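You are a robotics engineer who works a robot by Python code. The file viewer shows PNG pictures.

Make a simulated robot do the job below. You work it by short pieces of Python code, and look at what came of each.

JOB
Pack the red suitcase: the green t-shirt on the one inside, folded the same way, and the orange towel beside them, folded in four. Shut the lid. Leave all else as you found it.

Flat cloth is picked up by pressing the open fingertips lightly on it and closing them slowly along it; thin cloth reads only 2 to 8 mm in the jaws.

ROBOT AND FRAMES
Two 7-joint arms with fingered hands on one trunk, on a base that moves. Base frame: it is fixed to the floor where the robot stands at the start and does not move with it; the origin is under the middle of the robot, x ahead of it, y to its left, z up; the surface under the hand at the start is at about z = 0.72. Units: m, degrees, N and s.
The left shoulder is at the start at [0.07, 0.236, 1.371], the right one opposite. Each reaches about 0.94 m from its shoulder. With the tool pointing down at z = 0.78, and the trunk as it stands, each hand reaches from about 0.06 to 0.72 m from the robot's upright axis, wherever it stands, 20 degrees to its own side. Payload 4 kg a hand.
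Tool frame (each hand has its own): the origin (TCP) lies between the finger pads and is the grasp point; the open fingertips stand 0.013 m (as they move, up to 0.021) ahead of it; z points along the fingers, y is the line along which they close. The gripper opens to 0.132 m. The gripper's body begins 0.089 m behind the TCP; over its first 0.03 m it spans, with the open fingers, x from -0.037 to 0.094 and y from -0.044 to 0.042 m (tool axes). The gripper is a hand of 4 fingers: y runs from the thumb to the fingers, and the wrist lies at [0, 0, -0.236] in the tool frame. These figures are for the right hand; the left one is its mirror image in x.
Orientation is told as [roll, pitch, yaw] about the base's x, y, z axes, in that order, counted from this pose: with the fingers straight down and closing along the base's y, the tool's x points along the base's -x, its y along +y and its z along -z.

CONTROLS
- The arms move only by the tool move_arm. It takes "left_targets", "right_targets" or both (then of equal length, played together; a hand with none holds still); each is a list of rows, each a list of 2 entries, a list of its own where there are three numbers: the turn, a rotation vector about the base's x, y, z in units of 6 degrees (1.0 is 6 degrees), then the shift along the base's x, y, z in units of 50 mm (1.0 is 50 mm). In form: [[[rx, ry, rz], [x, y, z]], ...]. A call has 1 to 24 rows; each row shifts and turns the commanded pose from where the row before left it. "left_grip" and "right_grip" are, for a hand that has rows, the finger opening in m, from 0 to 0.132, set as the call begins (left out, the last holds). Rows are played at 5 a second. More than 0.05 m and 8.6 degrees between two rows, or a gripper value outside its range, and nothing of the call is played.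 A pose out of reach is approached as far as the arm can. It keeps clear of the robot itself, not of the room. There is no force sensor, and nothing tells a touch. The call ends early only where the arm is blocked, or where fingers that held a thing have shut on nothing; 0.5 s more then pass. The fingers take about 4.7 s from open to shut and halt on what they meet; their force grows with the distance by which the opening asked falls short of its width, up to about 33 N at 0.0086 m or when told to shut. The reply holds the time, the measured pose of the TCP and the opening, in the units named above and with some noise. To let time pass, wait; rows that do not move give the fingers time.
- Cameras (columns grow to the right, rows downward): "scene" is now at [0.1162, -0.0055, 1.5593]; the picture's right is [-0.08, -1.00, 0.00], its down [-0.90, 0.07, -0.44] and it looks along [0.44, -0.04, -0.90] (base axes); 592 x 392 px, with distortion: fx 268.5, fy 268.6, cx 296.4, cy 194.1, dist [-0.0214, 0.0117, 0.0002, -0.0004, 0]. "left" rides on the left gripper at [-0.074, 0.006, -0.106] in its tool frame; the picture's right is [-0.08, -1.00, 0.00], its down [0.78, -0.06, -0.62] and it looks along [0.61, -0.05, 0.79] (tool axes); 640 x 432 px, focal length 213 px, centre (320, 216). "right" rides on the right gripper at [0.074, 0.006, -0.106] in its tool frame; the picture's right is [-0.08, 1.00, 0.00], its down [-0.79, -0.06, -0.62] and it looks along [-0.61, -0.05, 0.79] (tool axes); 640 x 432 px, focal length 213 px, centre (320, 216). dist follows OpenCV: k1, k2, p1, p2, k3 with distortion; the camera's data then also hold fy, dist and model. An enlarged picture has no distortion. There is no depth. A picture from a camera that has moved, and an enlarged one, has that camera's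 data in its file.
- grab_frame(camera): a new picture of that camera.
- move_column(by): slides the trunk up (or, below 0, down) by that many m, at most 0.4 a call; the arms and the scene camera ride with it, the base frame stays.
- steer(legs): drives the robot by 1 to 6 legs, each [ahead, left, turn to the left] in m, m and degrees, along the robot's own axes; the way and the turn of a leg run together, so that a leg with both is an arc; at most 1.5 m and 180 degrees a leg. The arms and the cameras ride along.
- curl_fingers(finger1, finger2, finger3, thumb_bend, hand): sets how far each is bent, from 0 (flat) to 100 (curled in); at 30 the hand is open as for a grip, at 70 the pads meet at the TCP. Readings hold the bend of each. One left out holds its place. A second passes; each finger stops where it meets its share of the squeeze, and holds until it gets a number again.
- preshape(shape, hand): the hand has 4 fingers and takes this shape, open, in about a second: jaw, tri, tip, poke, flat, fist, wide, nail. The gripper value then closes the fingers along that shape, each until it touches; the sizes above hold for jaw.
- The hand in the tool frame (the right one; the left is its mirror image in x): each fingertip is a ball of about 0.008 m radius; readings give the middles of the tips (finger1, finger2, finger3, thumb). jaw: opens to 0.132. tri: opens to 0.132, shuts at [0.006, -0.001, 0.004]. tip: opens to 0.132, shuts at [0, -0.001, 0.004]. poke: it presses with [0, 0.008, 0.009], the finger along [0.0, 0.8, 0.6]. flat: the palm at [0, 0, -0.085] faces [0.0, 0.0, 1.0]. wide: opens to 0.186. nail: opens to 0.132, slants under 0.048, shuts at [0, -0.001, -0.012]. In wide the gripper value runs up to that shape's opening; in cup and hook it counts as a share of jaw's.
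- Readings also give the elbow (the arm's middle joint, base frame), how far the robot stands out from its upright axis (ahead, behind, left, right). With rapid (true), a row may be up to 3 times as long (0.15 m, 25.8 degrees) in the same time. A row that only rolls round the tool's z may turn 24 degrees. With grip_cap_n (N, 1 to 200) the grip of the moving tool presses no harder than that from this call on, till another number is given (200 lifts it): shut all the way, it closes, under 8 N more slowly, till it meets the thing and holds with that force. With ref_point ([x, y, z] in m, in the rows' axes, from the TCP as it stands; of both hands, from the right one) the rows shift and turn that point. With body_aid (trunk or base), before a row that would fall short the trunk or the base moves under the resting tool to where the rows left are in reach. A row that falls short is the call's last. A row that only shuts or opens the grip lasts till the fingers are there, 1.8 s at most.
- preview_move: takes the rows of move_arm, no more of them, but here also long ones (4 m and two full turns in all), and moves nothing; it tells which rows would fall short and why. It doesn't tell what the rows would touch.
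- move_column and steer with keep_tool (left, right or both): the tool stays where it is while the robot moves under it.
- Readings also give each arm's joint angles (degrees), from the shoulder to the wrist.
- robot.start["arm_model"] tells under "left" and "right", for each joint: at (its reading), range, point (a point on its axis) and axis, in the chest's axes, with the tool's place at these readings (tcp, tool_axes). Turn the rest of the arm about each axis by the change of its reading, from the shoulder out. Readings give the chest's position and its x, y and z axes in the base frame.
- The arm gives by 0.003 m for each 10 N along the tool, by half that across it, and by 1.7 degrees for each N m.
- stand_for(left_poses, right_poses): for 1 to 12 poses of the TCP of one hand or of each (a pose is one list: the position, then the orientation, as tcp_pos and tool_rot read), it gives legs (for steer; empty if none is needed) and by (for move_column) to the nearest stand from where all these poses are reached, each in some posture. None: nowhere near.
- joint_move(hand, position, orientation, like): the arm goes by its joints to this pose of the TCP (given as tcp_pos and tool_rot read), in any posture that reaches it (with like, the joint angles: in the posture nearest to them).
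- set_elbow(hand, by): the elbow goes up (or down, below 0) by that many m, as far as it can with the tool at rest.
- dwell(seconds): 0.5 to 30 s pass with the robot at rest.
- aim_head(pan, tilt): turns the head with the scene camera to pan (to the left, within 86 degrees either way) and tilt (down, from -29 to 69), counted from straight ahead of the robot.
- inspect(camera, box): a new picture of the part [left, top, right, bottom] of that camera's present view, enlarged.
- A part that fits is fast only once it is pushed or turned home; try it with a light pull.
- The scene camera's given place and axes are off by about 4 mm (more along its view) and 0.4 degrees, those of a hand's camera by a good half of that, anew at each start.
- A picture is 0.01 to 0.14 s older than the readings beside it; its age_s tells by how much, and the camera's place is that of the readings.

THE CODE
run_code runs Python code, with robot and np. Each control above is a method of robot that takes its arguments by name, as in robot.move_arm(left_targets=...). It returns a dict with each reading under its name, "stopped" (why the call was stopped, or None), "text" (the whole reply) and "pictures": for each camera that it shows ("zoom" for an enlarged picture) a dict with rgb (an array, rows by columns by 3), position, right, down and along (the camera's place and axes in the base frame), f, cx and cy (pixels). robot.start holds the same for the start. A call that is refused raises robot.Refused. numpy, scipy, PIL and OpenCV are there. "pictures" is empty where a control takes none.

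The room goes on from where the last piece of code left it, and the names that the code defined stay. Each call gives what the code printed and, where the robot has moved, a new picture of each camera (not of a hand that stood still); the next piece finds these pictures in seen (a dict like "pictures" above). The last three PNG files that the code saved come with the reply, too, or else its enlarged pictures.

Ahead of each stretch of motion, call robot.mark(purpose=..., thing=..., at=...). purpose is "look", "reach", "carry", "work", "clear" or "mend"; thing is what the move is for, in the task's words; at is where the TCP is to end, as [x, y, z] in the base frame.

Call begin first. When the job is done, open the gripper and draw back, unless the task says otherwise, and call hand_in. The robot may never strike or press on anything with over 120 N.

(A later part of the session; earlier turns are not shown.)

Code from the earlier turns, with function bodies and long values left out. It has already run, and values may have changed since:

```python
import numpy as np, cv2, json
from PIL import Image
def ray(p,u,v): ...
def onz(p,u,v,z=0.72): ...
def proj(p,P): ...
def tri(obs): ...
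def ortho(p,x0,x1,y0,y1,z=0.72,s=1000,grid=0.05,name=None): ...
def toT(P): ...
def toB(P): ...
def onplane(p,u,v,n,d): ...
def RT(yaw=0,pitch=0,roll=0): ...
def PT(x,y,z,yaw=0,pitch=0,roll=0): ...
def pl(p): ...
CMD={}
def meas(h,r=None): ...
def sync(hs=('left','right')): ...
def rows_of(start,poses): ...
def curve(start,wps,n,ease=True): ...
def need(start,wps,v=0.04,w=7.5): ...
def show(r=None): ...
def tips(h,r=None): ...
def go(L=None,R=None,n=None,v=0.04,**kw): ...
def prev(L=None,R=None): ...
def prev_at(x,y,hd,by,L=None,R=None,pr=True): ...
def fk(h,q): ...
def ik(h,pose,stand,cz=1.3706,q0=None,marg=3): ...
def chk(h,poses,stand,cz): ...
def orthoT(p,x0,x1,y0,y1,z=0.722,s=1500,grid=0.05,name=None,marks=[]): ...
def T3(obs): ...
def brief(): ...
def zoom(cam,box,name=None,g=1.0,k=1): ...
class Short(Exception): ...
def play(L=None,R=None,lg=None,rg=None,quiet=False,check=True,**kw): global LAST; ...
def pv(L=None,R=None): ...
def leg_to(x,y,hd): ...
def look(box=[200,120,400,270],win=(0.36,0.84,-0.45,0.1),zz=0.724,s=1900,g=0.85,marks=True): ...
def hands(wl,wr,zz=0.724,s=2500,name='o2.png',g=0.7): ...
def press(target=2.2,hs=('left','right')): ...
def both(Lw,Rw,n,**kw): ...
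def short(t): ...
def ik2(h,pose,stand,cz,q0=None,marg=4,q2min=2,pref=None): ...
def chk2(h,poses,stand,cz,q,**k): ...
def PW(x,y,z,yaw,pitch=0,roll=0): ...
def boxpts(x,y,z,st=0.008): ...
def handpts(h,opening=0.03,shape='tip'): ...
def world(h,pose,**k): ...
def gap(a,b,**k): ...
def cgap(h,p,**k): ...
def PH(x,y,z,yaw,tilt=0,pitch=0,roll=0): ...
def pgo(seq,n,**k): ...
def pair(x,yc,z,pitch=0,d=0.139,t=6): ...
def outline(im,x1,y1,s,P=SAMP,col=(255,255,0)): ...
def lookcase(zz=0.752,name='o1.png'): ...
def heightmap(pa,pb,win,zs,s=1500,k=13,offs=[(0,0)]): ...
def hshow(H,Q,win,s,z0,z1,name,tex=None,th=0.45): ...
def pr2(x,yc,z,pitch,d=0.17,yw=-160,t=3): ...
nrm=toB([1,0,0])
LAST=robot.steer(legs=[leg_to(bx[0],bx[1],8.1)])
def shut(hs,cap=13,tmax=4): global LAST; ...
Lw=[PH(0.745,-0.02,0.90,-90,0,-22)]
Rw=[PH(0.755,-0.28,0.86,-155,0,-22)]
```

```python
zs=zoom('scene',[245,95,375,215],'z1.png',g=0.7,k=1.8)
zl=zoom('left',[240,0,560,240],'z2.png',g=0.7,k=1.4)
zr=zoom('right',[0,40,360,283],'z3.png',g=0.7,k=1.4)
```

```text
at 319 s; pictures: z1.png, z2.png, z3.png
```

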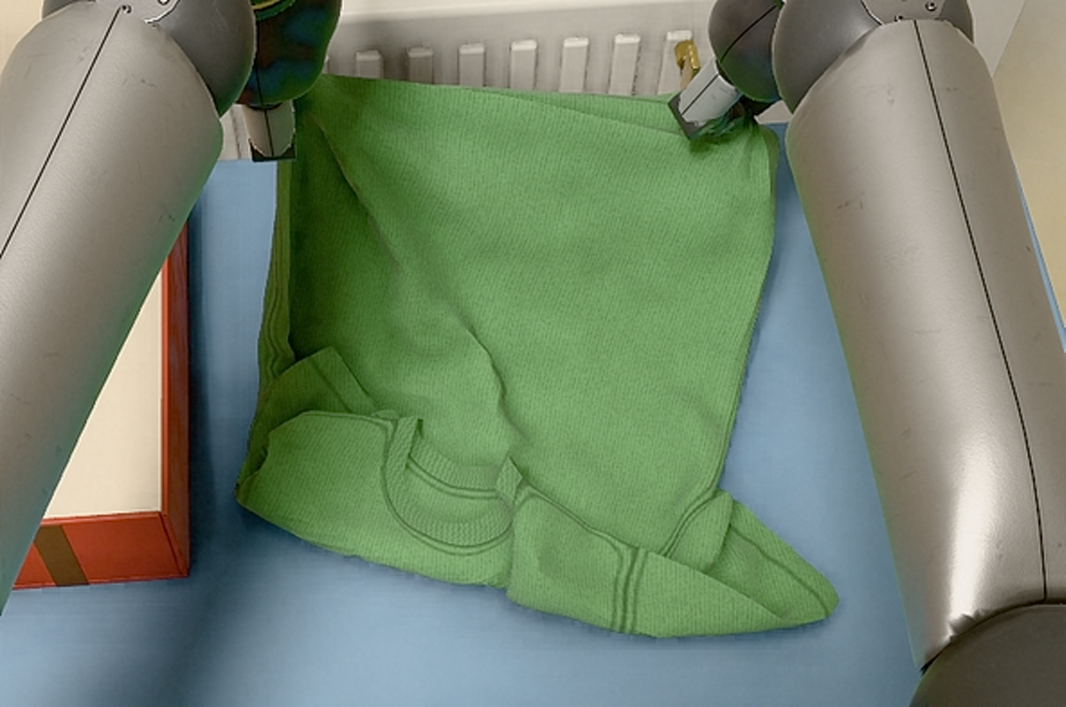

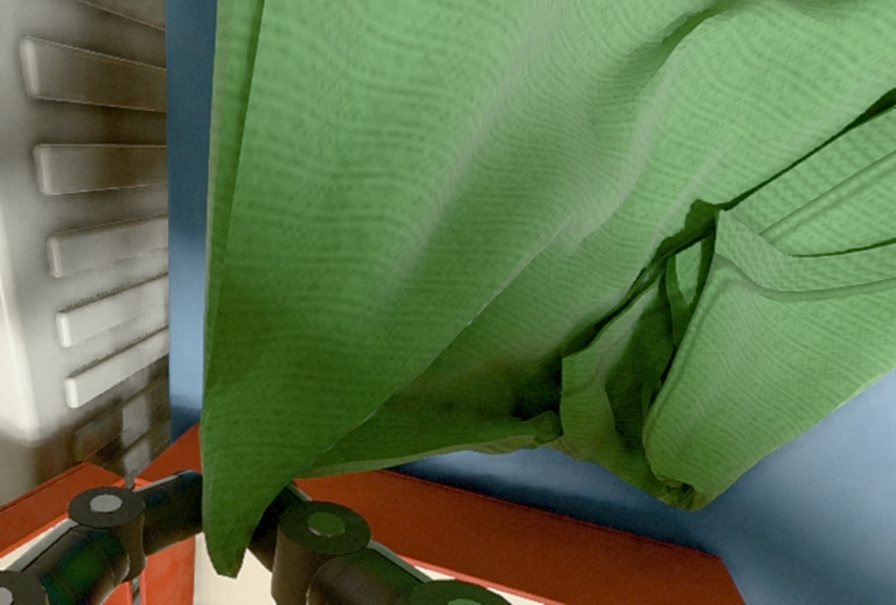

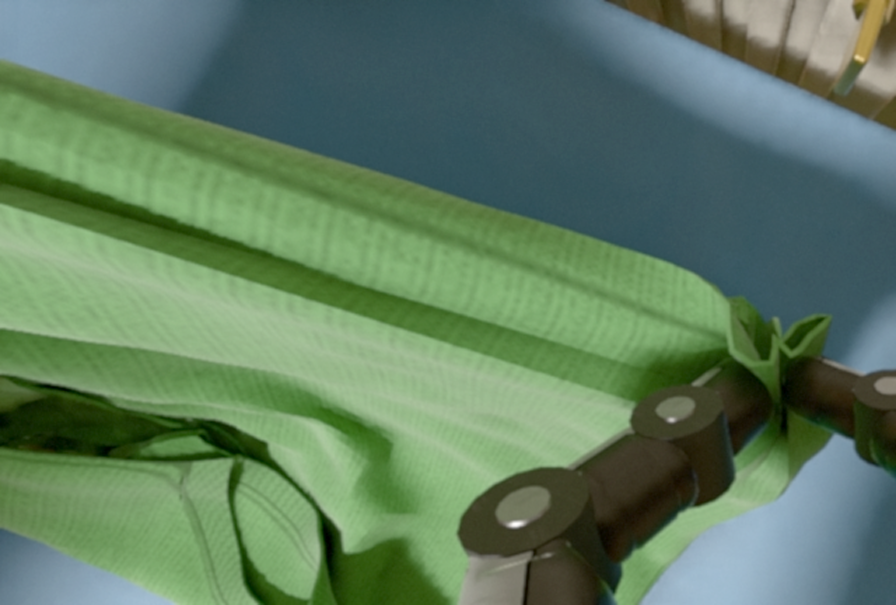

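```python
Lw=[PH(0.775,-0.035,0.86,-90,0,-22),PH(0.765,-0.04,0.805,-90,0,-20),PH(0.71,-0.04,0.765,-90,0,-10),PH(0.675,-0.04,0.752,-90,0,-3)]
Rw=[PH(0.78,-0.29,0.83,-152,0,-22),PH(0.775,-0.295,0.785,-148,0,-20),PH(0.75,-0.298,0.76,-142,0,-15),PH(0.73,-0.30,0.75,-138,0,-10)]
both(Lw,Rw,14)
z=look([230,110,420,275],win=(0.36,0.86,-0.44,0.12),s=1800)
```

```text
t 322.8 stopped None base [0.0456, -0.0477, 8.4] chest z 1.3246
  left T [ 0.6747 -0.0381  0.7517] rpy [  2.9   0.2 -90. ] err mm [-0.6  1.8 -0.3] w 0.0018 bend [26.0, 67.0, 27.0, 70.0] q [36.4, -13.0, -19.1, 43.6, 0.5, -79.1, 22.3]
  right T [ 0.7288 -0.2976  0.7487] rpy [   6.7    7.4 -137.5] err mm [-1.5  2.2 -1.3] w 0.002 bend [27.0, 72.0, 16.0, 66.0] q [33.8, -0.6, 2.0, 50.2, 5.1, -73.7, 41.6]
at 323 s; pictures: scene, right, left, o1.png
```

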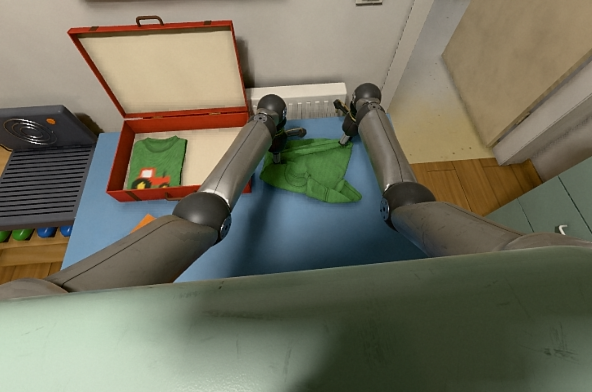

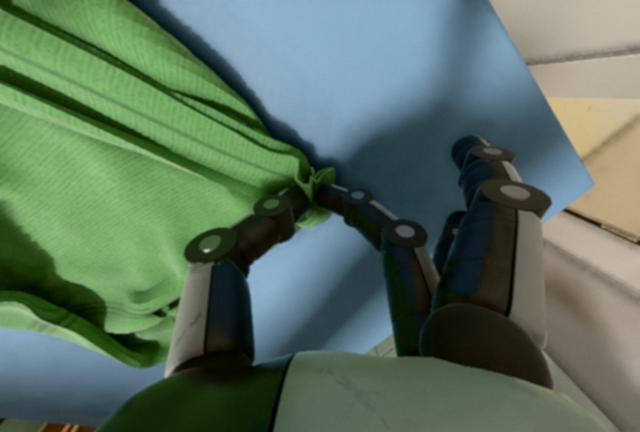

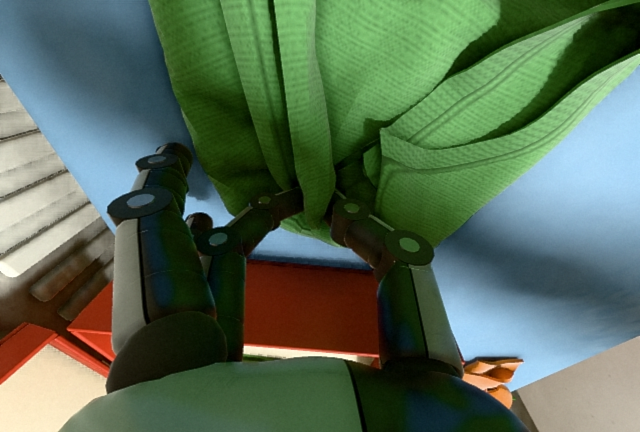

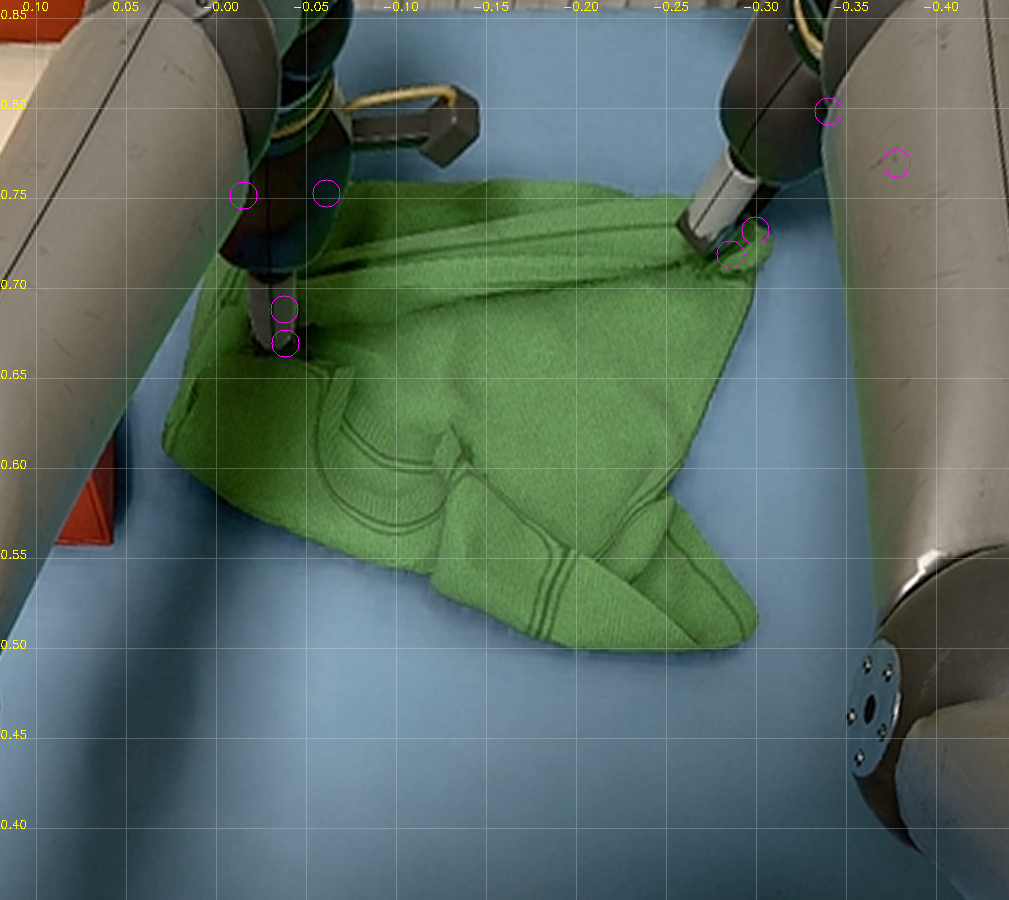

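```python
for yl,yr in [(-143,-143),(-130,-143),(-120,-150),(-155,-155)]:
    a0,b0=PH(0.635,-0.035,0.747,yl,-3,0,1.5),PH(0.585,-0.18,0.746,yr,3,0,1.5)
    a1,b1=PH(0.45,-0.03,0.744,yl,-3,0,1.5),PH(0.405,-0.185,0.744,yr,3,0,1.5)
    print(yl,yr,round(gap(a0,b0,opening=0.014,shape='tip'),3),round(gap(a1,b1,opening=0.014,shape='tip'),3),round(cgap('left',a0,opening=0.014,shape='tip'),3),pv([a0,a1],[b0,b1]))
zs=zoom('scene',[250,130,370,210],'z1.png',g=0.7,k=1.8)
```

```text
-143 -143 0.018 0.029 0.044 every row is in reach
-130 -143 0.012 0.017 0.045 every row is in reach
-120 -150 0.01 0.016 0.047 every row is in reach
-155 -155 0.033 0.04 0.04 every row is in reach
at 323 s; pictures: scene, z1.png
```

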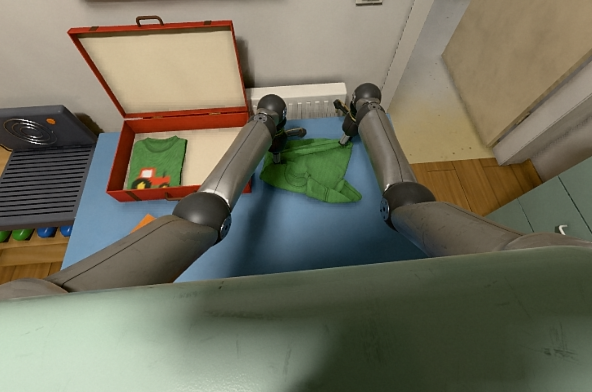

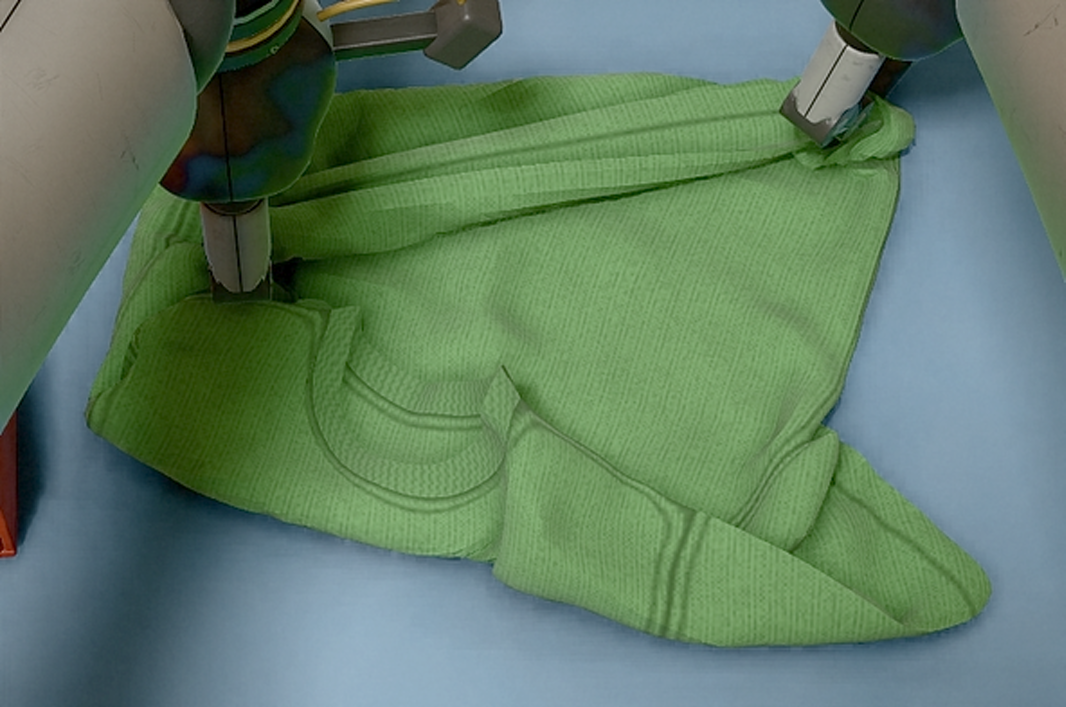

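```python
play([CMD['left']],[CMD['right']],lg=0.024,rg=0.024,quiet=True,check=False)
a0,b0=PH(0.645,-0.03,0.751,-150,-3,0,1.5),PH(0.575,-0.178,0.748,-150,3,0,1.5)
go([PH(0.675,-0.04,0.79,-100,0,-3),PH(0.665,-0.032,0.785,-135,-2,0,1),a0],[PH(0.72,-0.29,0.79,-140,0,-8),PH(0.62,-0.2,0.785,-148,2,0,1),b0],lg=0.014,rg=0.014,quiet=True); brief()
a1,b1=PH(0.47,-0.025,0.744,-150,-3,0,1.5),PH(0.42,-0.175,0.743,-150,3,0,1.5)
both([a1],[b1],12,quiet=True); brief()
z=look([230,110,420,275],win=(0.33,0.83,-0.44,0.12),s=1800)
```

```text
327.4  | l cmd z 0.7510 dz -0.6 tipz [-12.1   5.2 -11.4   3.1] tipy [103.2  15.3 100.9 -16. ] w 0.0151 | r cmd z 0.7480 dz -0.3 tipz [-12.2   4.7 -12.2   3.3] tipy [101.6  14.9 101.  -16.3] w 0.0140
332.8  | l cmd z 0.7440 dz -0.1 tipz [-12.1   5.2 -11.4   3.1] tipy [103.2  15.3 100.9 -16. ] w 0.0153 | r cmd z 0.7430 dz -0.1 tipz [-12.2   4.7 -12.2   3.3] tipy [101.6  14.9 101.  -16.3] w 0.0140
at 333 s; pictures: scene, right, left, o1.png
```

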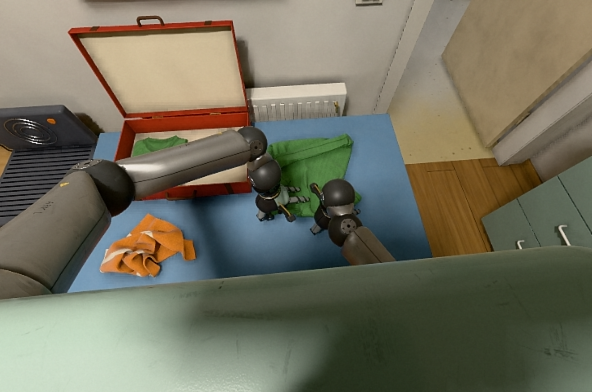

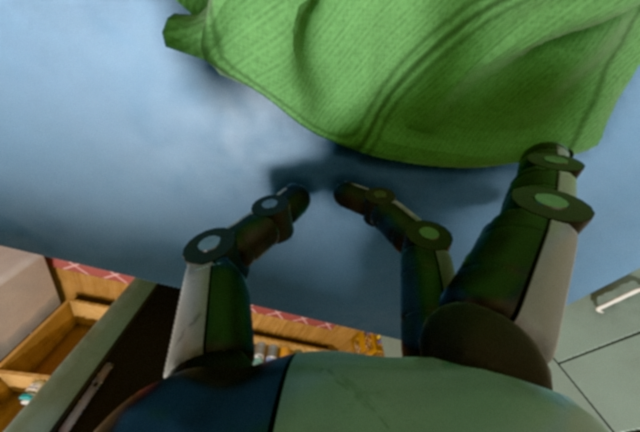

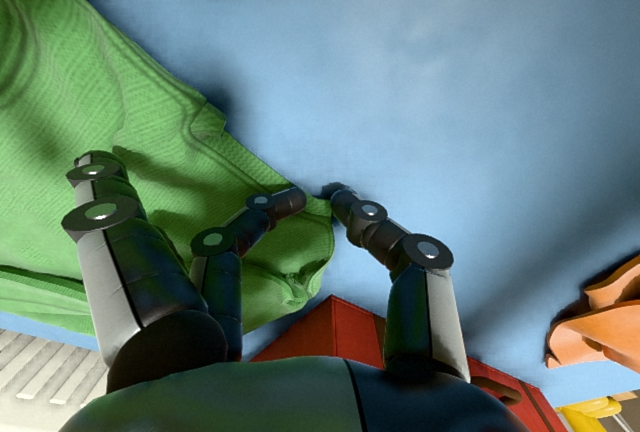

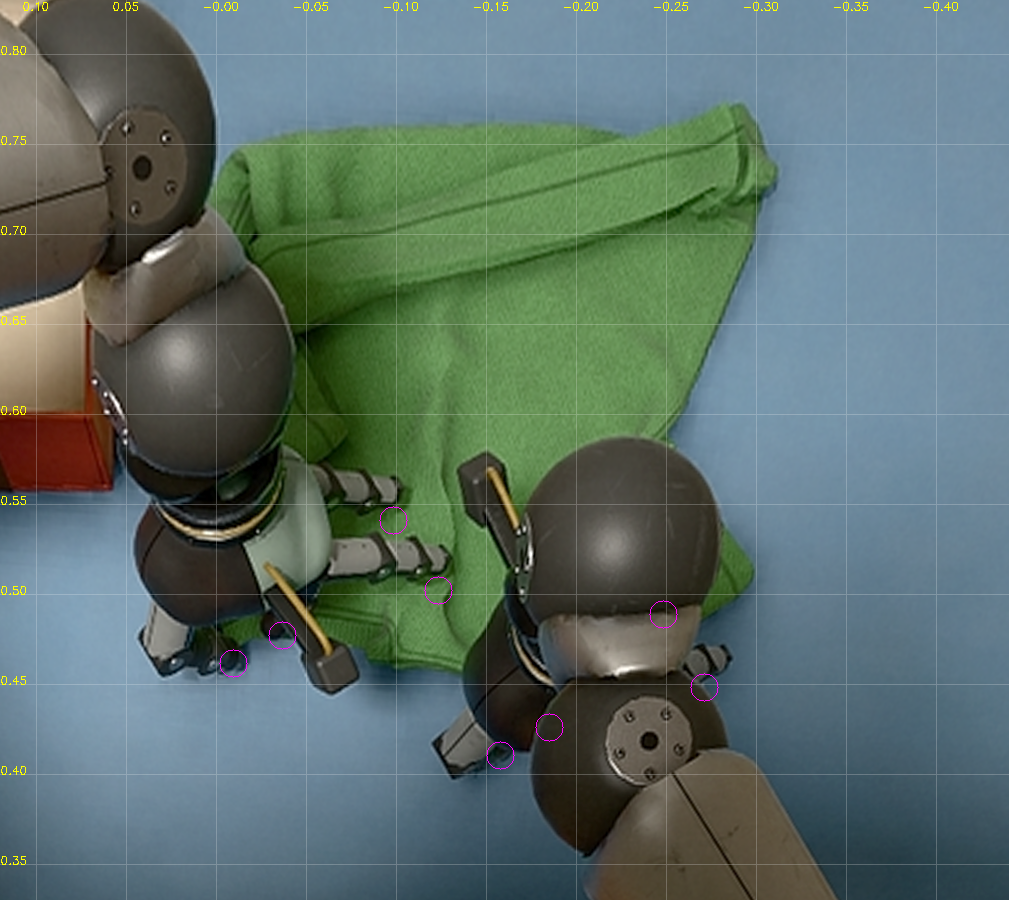

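```python
show(); print(LAST['left_elbow'],LAST['right_elbow'])
l=robot.grab_frame(camera='left')['pictures']['left']; r=robot.grab_frame(camera='right')['pictures']['right']
a=orthoT(l,0.42,0.68,-0.15,0.08,z=0.727,s=3000,grid=0.02,marks=tips('left')); b=orthoT(r,0.38,0.64,-0.33,-0.06,z=0.727,s=3000,grid=0.02,marks=tips('right'))
Image.fromarray((255*(np.hstack([a[:779],b[:779]])/255)**0.7).astype(np.uint8)).save('o2.png')
```

```text
t 332.8 stopped None base [0.0456, -0.0476, 8.4] chest z 1.3246
  left T [ 0.4694 -0.0235  0.7439] rpy [   1.1   -3.  -149.9] err mm [-0.8  1.4 -0.1] w 0.0153 bend [1.0, 66.0, 2.0, 66.0] q [53.2, 16.4, -86.8, 81.8, -74.4, -30.6, 89.3]
  right T [ 0.4183 -0.1723  0.7429] rpy [   1.5    2.8 -149.9] err mm [-2.1  2.5 -0.1] w 0.014 bend [1.0, 66.0, 1.0, 65.0] q [-9.1, 8.7, -30.4, 107.2, 27.9, -92.4, 63.7]
[0.3459, 0.3031, 1.1211] [0.13, -0.3102, 0.9789]
at 333 s; pictures: o2.png
```

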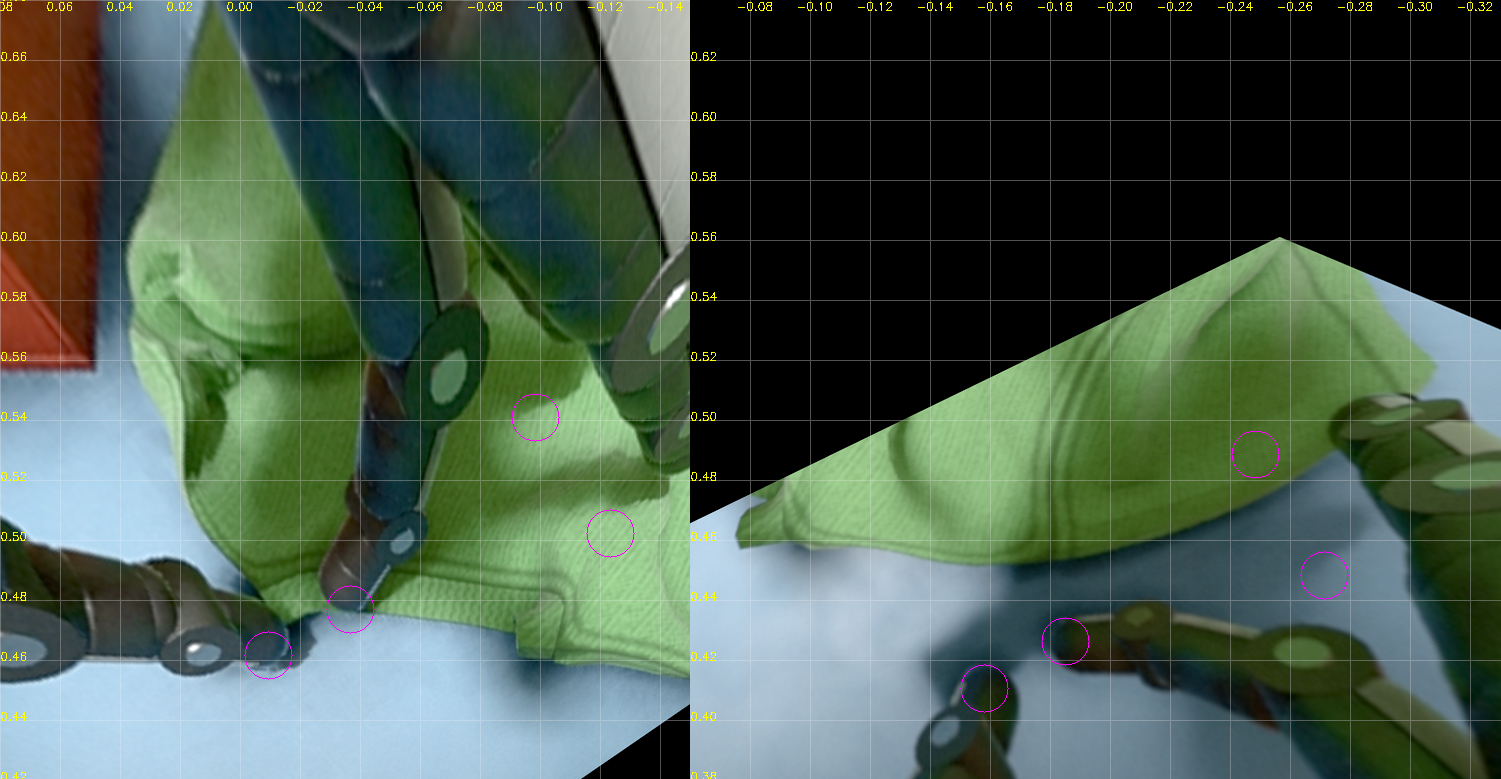

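```python
robot.mark(purpose='mend',thing='green t-shirt',at=[float(v) for v in toB([0.468,-0.178,0.735])])
pR=PH(0.468,-0.176,0.7355,-168,0,0,1.5)
go([PH(0.46,-0.005,0.775,-152,-2,0,1.5),PH(0.45,0.02,0.80,-155,0,-5,1.5)],[PH(0.43,-0.176,0.762,-155,2,0,1.5),PH(0.464,-0.176,0.76,-166,0,0,1.5),pR],n=8,lg=0.038,rg=0.038,quiet=True); brief()
press(2.2,hs=('right',))
shut(['right']); show()
```

```text
335.0  | l cmd z 0.8000 dz 0.3 tipz [-12.1   4.7 -11.4   3.5] tipy [103.2  27.1 100.9 -28.2] w 0.0389 | r cmd z 0.7355 dz 2.0 tipz [-12.2   5.3 -12.2   2.6] tipy [101.6  27.  101.  -28.1] w 0.0387
337.9  | l cmd z 0.8000 dz 0.3 tipz [-12.1   4.7 -11.4   3.5] tipy [103.2  27.1 100.9 -28.2] w 0.0389 | r cmd z 0.7355 dz 2.3 tipz [-1.6  5.7 -2.1  2.8] tipy [ 89.1   6.3  90.  -12.3] w 0.0005
t 337.9 stopped None base [0.0456, -0.0476, 8.4] chest z 1.3248
  left T [0.4493 0.0218 0.8003] rpy [   3.7    4.6 -154.9] err mm [-1.   1.7  0.3] w 0.0389 bend [1.0, 59.0, 2.0, 58.0] q [67.3, 25.0, -102.7, 105.5, -70.7, -31.1, 102.5]
  right T [ 0.4669 -0.172   0.7378] rpy [   1.4    0.1 -167.9] err mm [-1.6  3.8  2.3] w 0.0005 bend [15.0, 71.0, 14.0, 68.0] q [-0.6, 4.5, -27.9, 97.0, 27.1, -95.1, 79.0]
at 338 s; pictures: scene, right, left
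```

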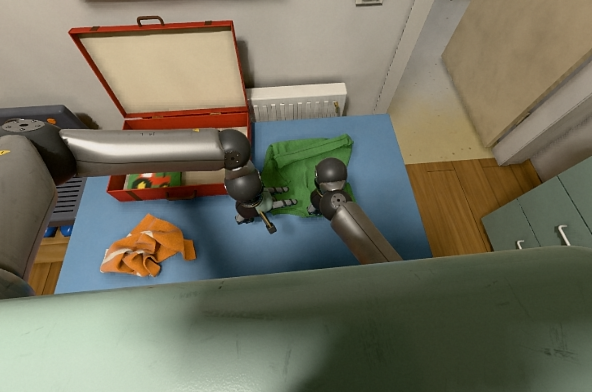

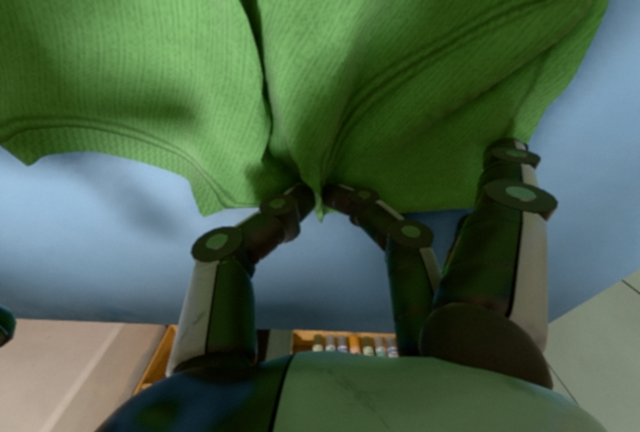

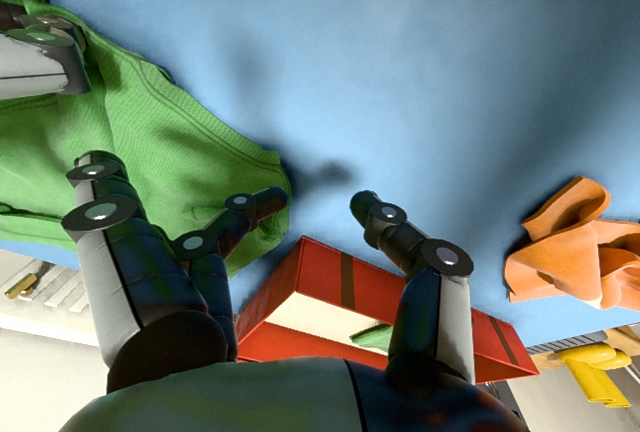

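```python
go(None,[PH(0.466,-0.19,0.752,-168,0,0,1.5),PH(0.45,-0.31,0.757,-168,0,0,1.5)],n=9)
z=look([230,110,420,275],win=(0.33,0.83,-0.44,0.12),s=1800)
hands((0.50,-0.07),None,zz=0.727,s=3000)
```

```text
t 340.2 stopped None base [0.0456, -0.0476, 8.4] chest z 1.3248
  left T [0.4495 0.0215 0.8002] rpy [   3.6    4.6 -154.9] err mm [-0.7  1.4  0.2] w 0.0389 bend [1.0, 59.0, 2.0, 58.0] q [67.3, 25.0, -102.7, 105.5, -70.7, -31.1, 102.5]
  right T [ 0.4483 -0.3073  0.756 ] rpy [   1.5   -0.1 -167.8] err mm [-2.1  2.4 -1. ] w 0.0 bend [27.0, 71.0, 26.0, 68.0] q [-8.6, 5.9, -7.3, 106.5, 24.9, -97.7, 61.5]
at 340 s; pictures: scene, right, o1.png, o2.png
```

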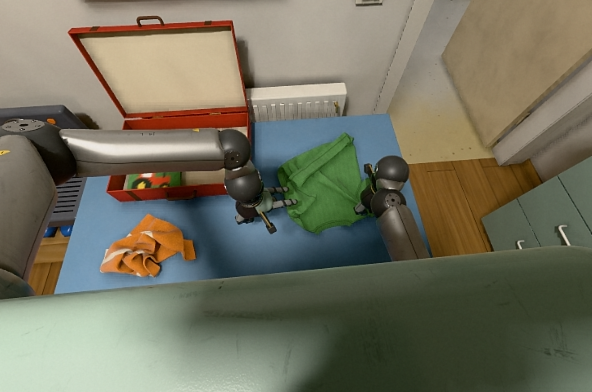

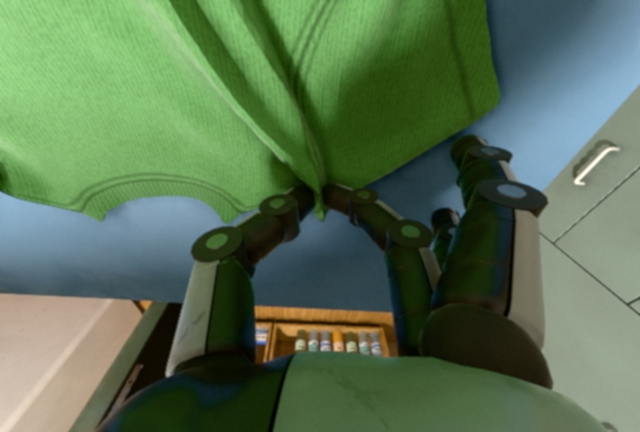

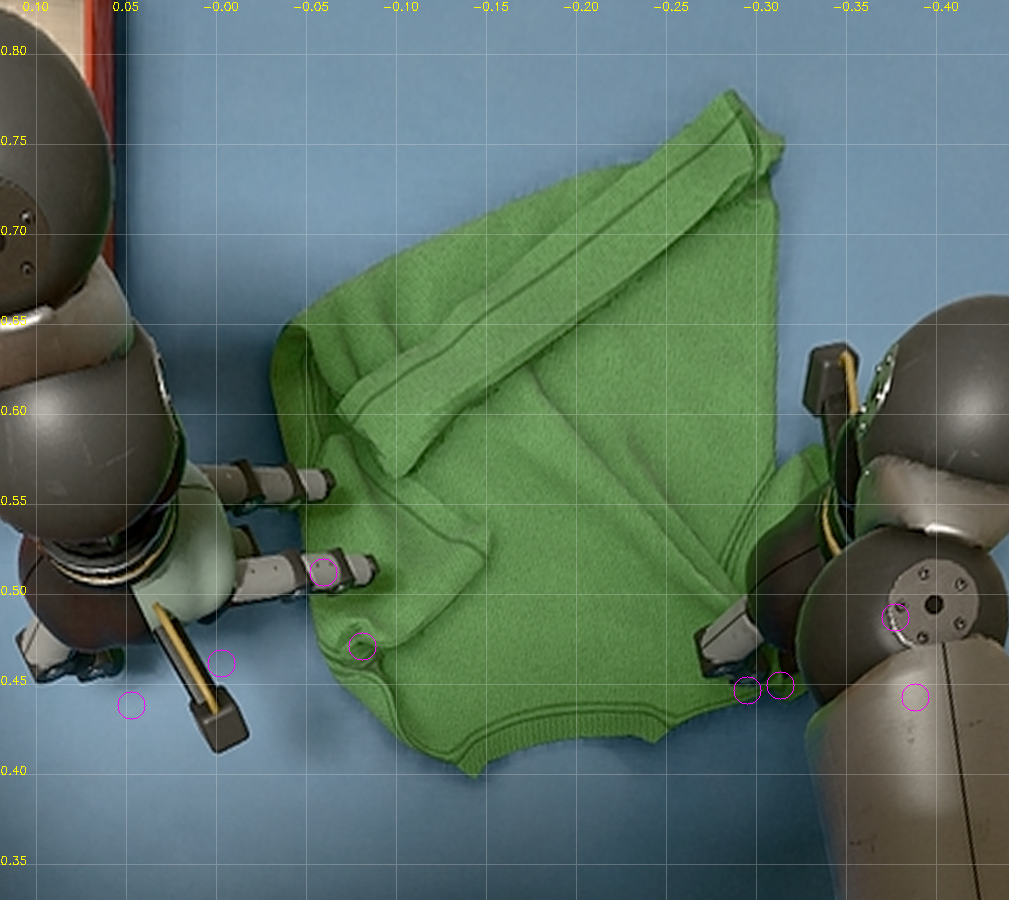

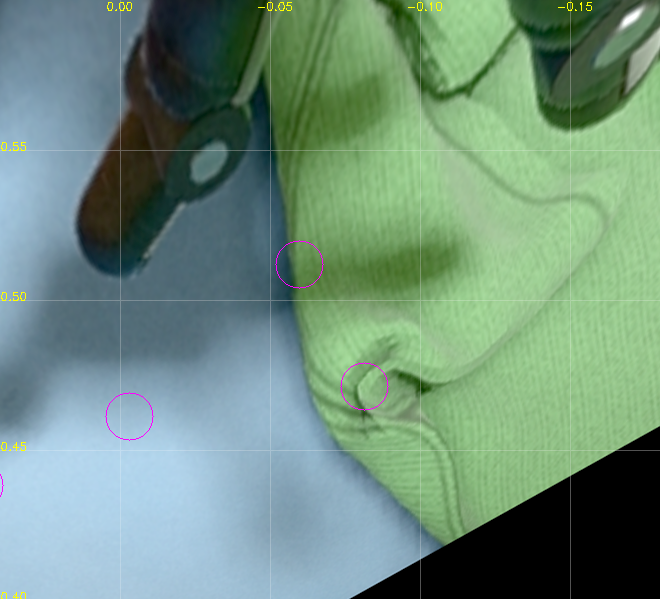

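```python
pL=PH(0.463,-0.079,0.737,-162,0,0,1.5)
appr=[PH(0.458,-0.06,0.785,-160,0,0,1.5),pL]
def pr3(x,yc,z,pitch,d=0.245): return PH(x,yc+d/2,z,-162,0,pitch),PH(x,yc-d/2,z,-168,0,pitch)
hang=[pr3(0.48,-0.185,0.83,-12,0.235),pr3(0.58,-0.17,0.98,-40),pr3(0.70,-0.16,1.10,-58),pr3(0.765,-0.155,1.16,-65)]
lay=[pr3(0.74,-0.155,1.11,-60),pr3(0.62,-0.155,0.99,-45),pr3(0.48,-0.155,0.85,-25),pr3(0.36,-0.155,0.755,-5)]
print(pv(appr+[s[0] for s in hang+lay],[CMD['right']]*2+[s[1] for s in hang+lay]))
print(gap(pL,CMD['right'],opening=0.04,shape='tip'))
```

```text
every row is in reach
0.06600571230006641
at 340 s; pictures: scene
```

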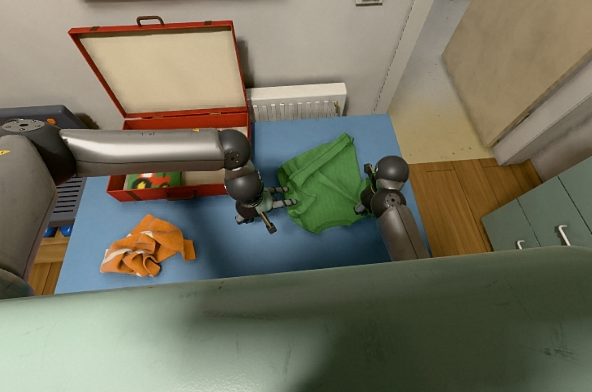

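```python
go(appr,None,n=7,quiet=True); brief()
press(2.4,hs=('left',))
shut(['left']); show()
```

```text
342.2  | l cmd z 0.7370 dz 1.2 tipz [-12.1   4.1 -11.4   3.5] tipy [103.2  26.6 100.9 -28.2] w 0.0382 | r cmd z 0.7570 dz -0.8 tipz [3.9 5.7 4.  2.8] tipy [ 76.5   6.3  78.  -12.3] w 0.0000
345.2  | l cmd z 0.7370 dz 1.3 tipz [-0.3  5.3  1.1  3.4] tipy [87.6 13.3 86.2 -4.5] w 0.0043 | r cmd z 0.7570 dz -0.8 tipz [3.9 5.7 4.  2.8] tipy [ 76.5   6.3  78.  -12.3] w 0.0000
t 345.2 stopped None base [0.0456, -0.0477, 8.4] chest z 1.3248
  left T [ 0.4626 -0.0787  0.7383] rpy [   1.5    0.  -162.1] err mm [-0.4  0.3  1.3] w 0.0043 bend [15.0, 66.0, 17.0, 70.0] q [62.2, 6.2, -103.5, 78.6, -66.4, -23.9, 88.1]
  right T [ 0.4482 -0.3078  0.7562] rpy [   1.5   -0.1 -167.8] err mm [-2.1  1.9 -0.8] w 0.0 bend [27.0, 71.0, 26.0, 68.0] q [-8.6, 6.0, -7.4, 106.5, 24.9, -97.7, 61.5]
at 345 s; pictures: scene, left
```

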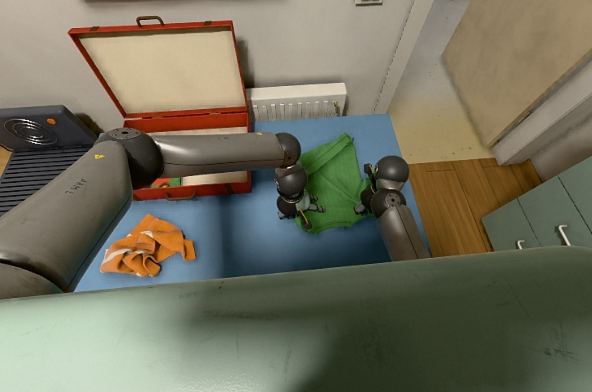

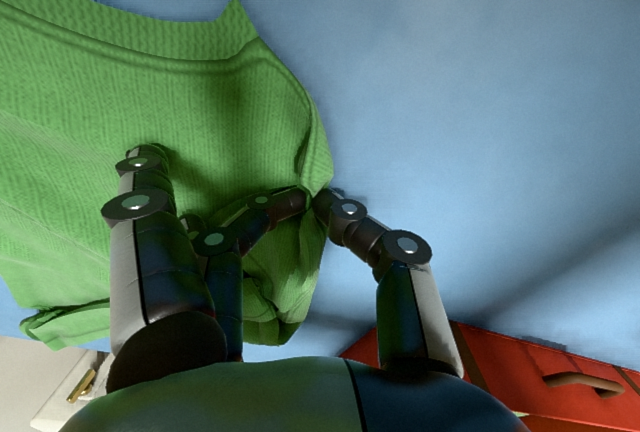

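```python
D=0.226
hang=[pr3(0.475,-0.19,0.83,-12,D),pr3(0.57,-0.175,0.98,-40,D),pr3(0.69,-0.16,1.10,-58,D),pr3(0.76,-0.155,1.16,-65,D)]
pgo(hang,22)
zs=zoom('scene',[230,10,420,170],'z1.png',g=0.7,k=1.8)
```

```text
t 350.4 stopped None base [0.0456, -0.0476, 8.4] chest z 1.3251
  left T [ 0.76   -0.041   1.1602] rpy [  33.6   59.6 -142.2] err mm [-0.1  1.   0.2] w 0.0041 bend [27.0, 66.0, 19.0, 70.0] q [113.5, 8.1, -118.9, 98.1, -60.6, -45.7, 106.7]
  right T [ 0.759  -0.2658  1.159 ] rpy [  24.2   62.3 -153.1] err mm [-1.3  2.  -1. ] w 0.0 bend [27.0, 71.0, 26.0, 68.0] q [23.4, -2.4, -6.1, 114.4, 19.9, -72.0, 61.9]
at 351 s; pictures: scene, right, left, z1.png
```

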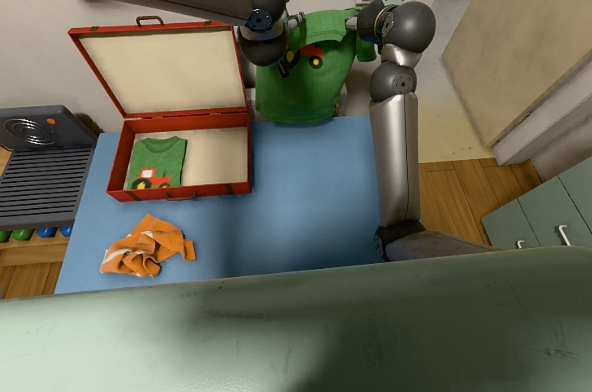

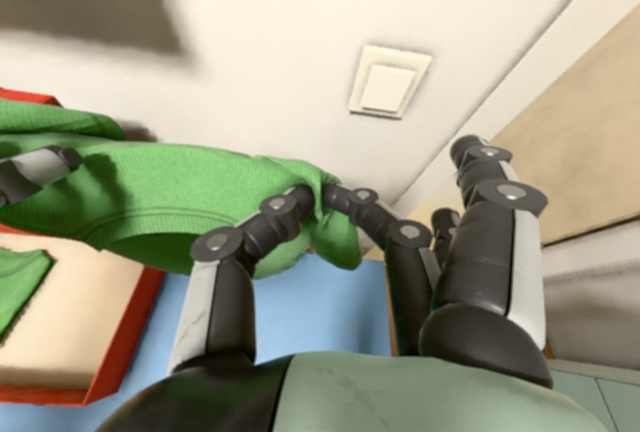

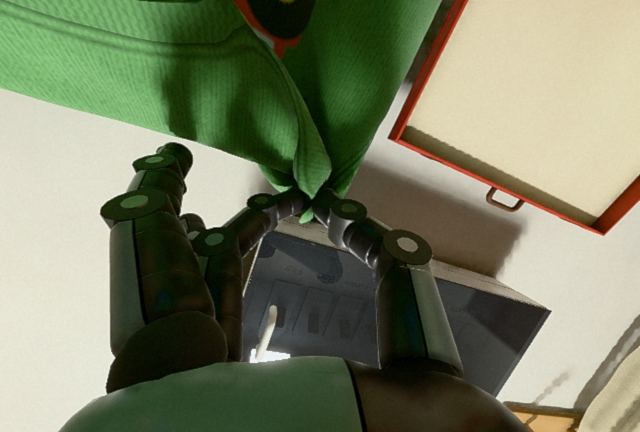

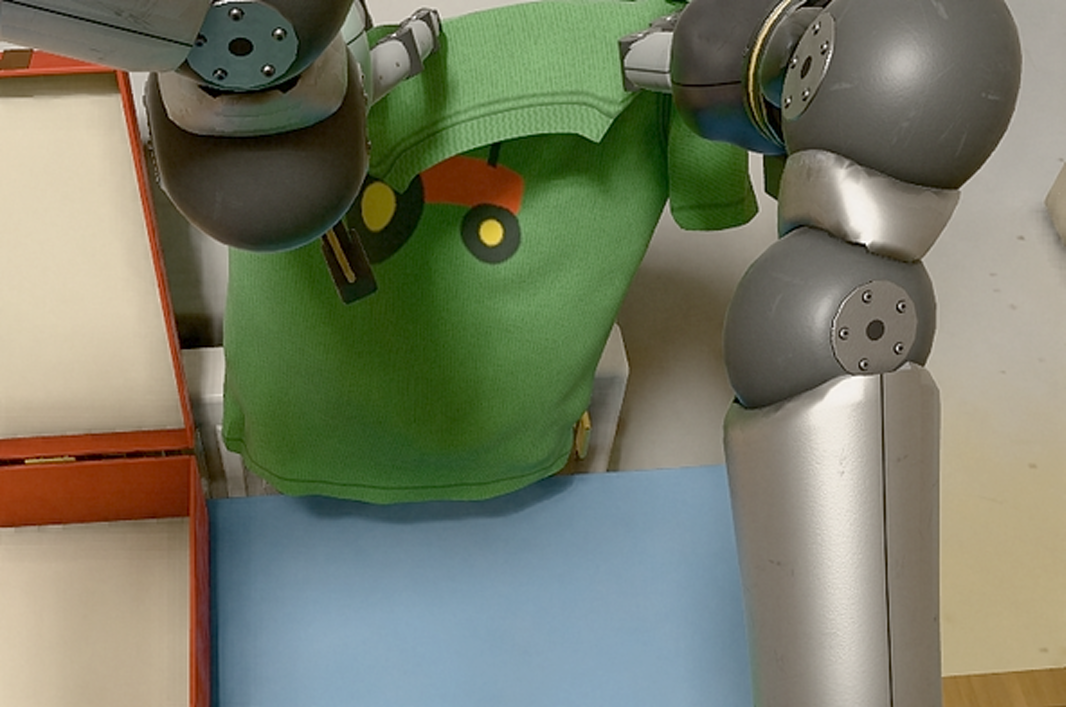

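```python
for uv in [(380,500),(228,445),(575,450)]: print(toT(onplane(zs,uv[0]/1.8,uv[1]/1.8,nrm,0.755)).round(3))
yc=-0.175
lay=[pr3(0.785,yc,1.125,-62,D),pr3(0.72,yc,1.06,-55,D),pr3(0.62,yc,0.97,-42,D),pr3(0.50,yc,0.875,-22,D),pr3(0.40,yc,0.81,-2,D),pr3(0.375,yc,0.785,8,D),pr3(0.395,yc,0.752,8,D)]
print(pv([s[0] for s in lay],[s[1] for s in lay]))
```

```text
[ 0.755 -0.086  0.822]
[0.755 0.019 0.889]
[ 0.755 -0.229  0.863]
every row is in reach
at 352 s; pictures: scene
```

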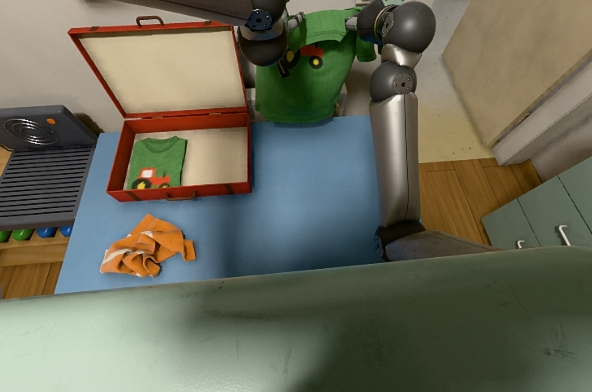

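```python
def pr4(x,yc,z,pitch,dx,dz): return PH(x+dx,yc+0.112,z+dz,-162,0,pitch),PH(x,yc-0.112,z,-168,0,pitch)
lay=[pr4(0.78,yc,1.11,-60,0,-0.03),pr4(0.73,yc,1.045,-53,0.012,-0.027),pr4(0.63,yc,0.96,-40,0.02,-0.02),pr4(0.51,yc,0.87,-21,0.025,-0.012),pr4(0.405,yc,0.805,-2,0.028,-0.002),pr4(0.368,yc,0.782,8,0.028,0.004),pr4(0.385,yc,0.75,6,0.032,0)]
pgo(lay,30)
z=look([230,110,420,275],win=(0.30,0.83,-0.46,0.12),s=1700)
```

```text
t 359.3 stopped None base [0.0456, -0.0476, 8.4] chest z 1.3233
  left T [ 0.417  -0.0618  0.7498] rpy [  -1.9   -5.8 -162. ] err mm [-0.2  1.2 -0.2] w 0.0041 bend [27.0, 67.0, 19.0, 70.0] q [74.9, 3.0, -121.5, 87.7, -57.8, -7.9, 102.8]
  right T [ 0.3837 -0.2853  0.7493] rpy [  -1.3   -5.9 -168. ] err mm [-1.5  1.5 -0.7] w 0.0 bend [27.0, 71.0, 26.0, 68.0] q [-15.1, 6.0, -8.9, 111.4, 21.6, -102.1, 66.8]
at 359 s; pictures: scene, right, left, o1.png
```

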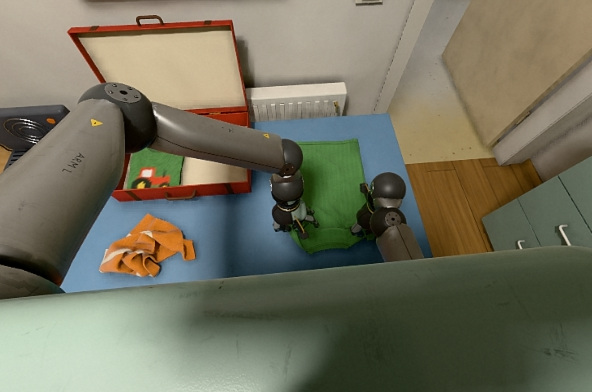

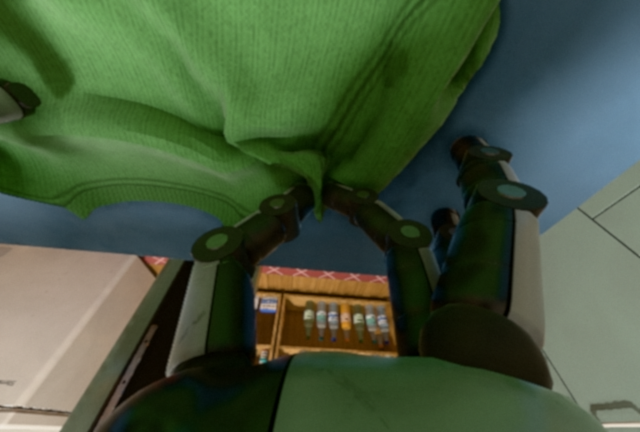

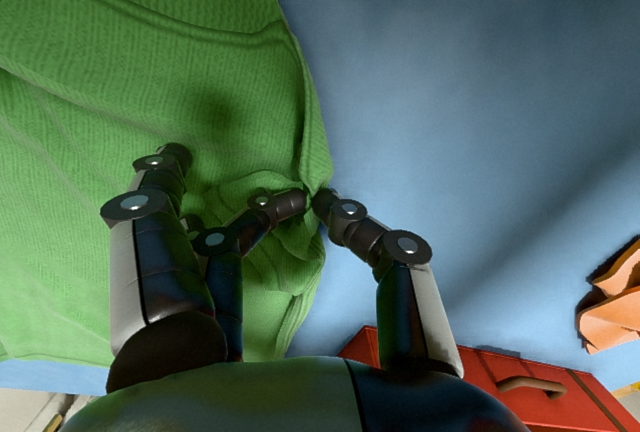

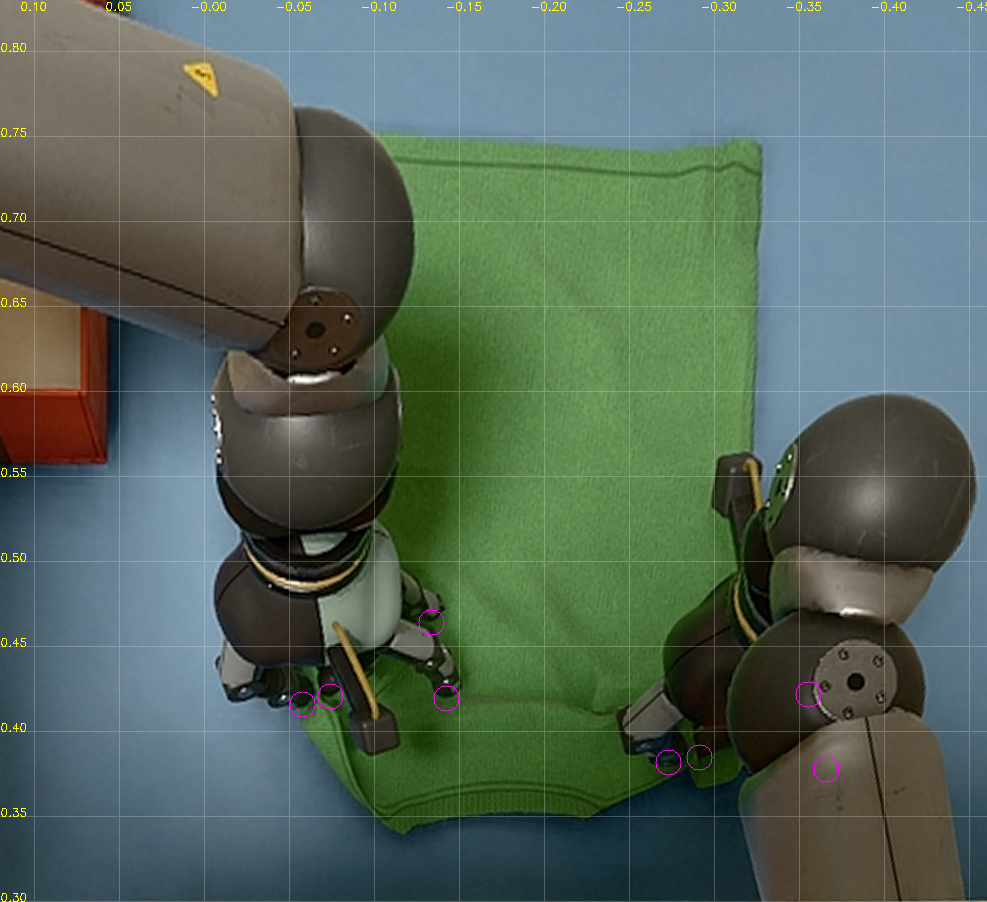

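```python
pgo([pr4(0.372,yc,0.745,2,0.032,0)],3,quiet=True)
play([CMD['left']],[CMD['right']],lg=0.034,rg=0.034,quiet=True,check=False)
robot.mark(purpose='clear',thing='green t-shirt',at=[float(v) for v in toB([0.40,-0.40,0.84])])
go([PH(0.40,-0.06,0.79,-160,0,0),PH(0.40,0.07,0.85,-130,0,-10)],[PH(0.37,-0.29,0.79,-165,0,0),PH(0.39,-0.42,0.84,-135,0,-5)],v=0.03)
z=look([230,110,420,275],win=(0.30,0.83,-0.46,0.12),s=1700)
```

```text
t 364.0 stopped None base [0.0456, -0.0476, 8.4] chest z 1.3249
  left T [0.3994 0.0725 0.8499] rpy [   7.7    6.5 -129.6] err mm [-0.9  2.4 -0.1] w 0.0338 bend [0.0, 59.0, 1.0, 60.0] q [84.5, 27.1, -121.1, 126.6, -66.0, -33.6, 145.9]
  right T [ 0.3885 -0.4168  0.8397] rpy [   3.5    3.7 -134.8] err mm [-1.9  3.  -0.3] w 0.0344 bend [1.0, 60.0, 2.0, 60.0] q [-15.6, -2.5, 19.8, 125.6, 17.7, -106.0, 8.5]
at 364 s; pictures: scene, right, left, o1.png
```

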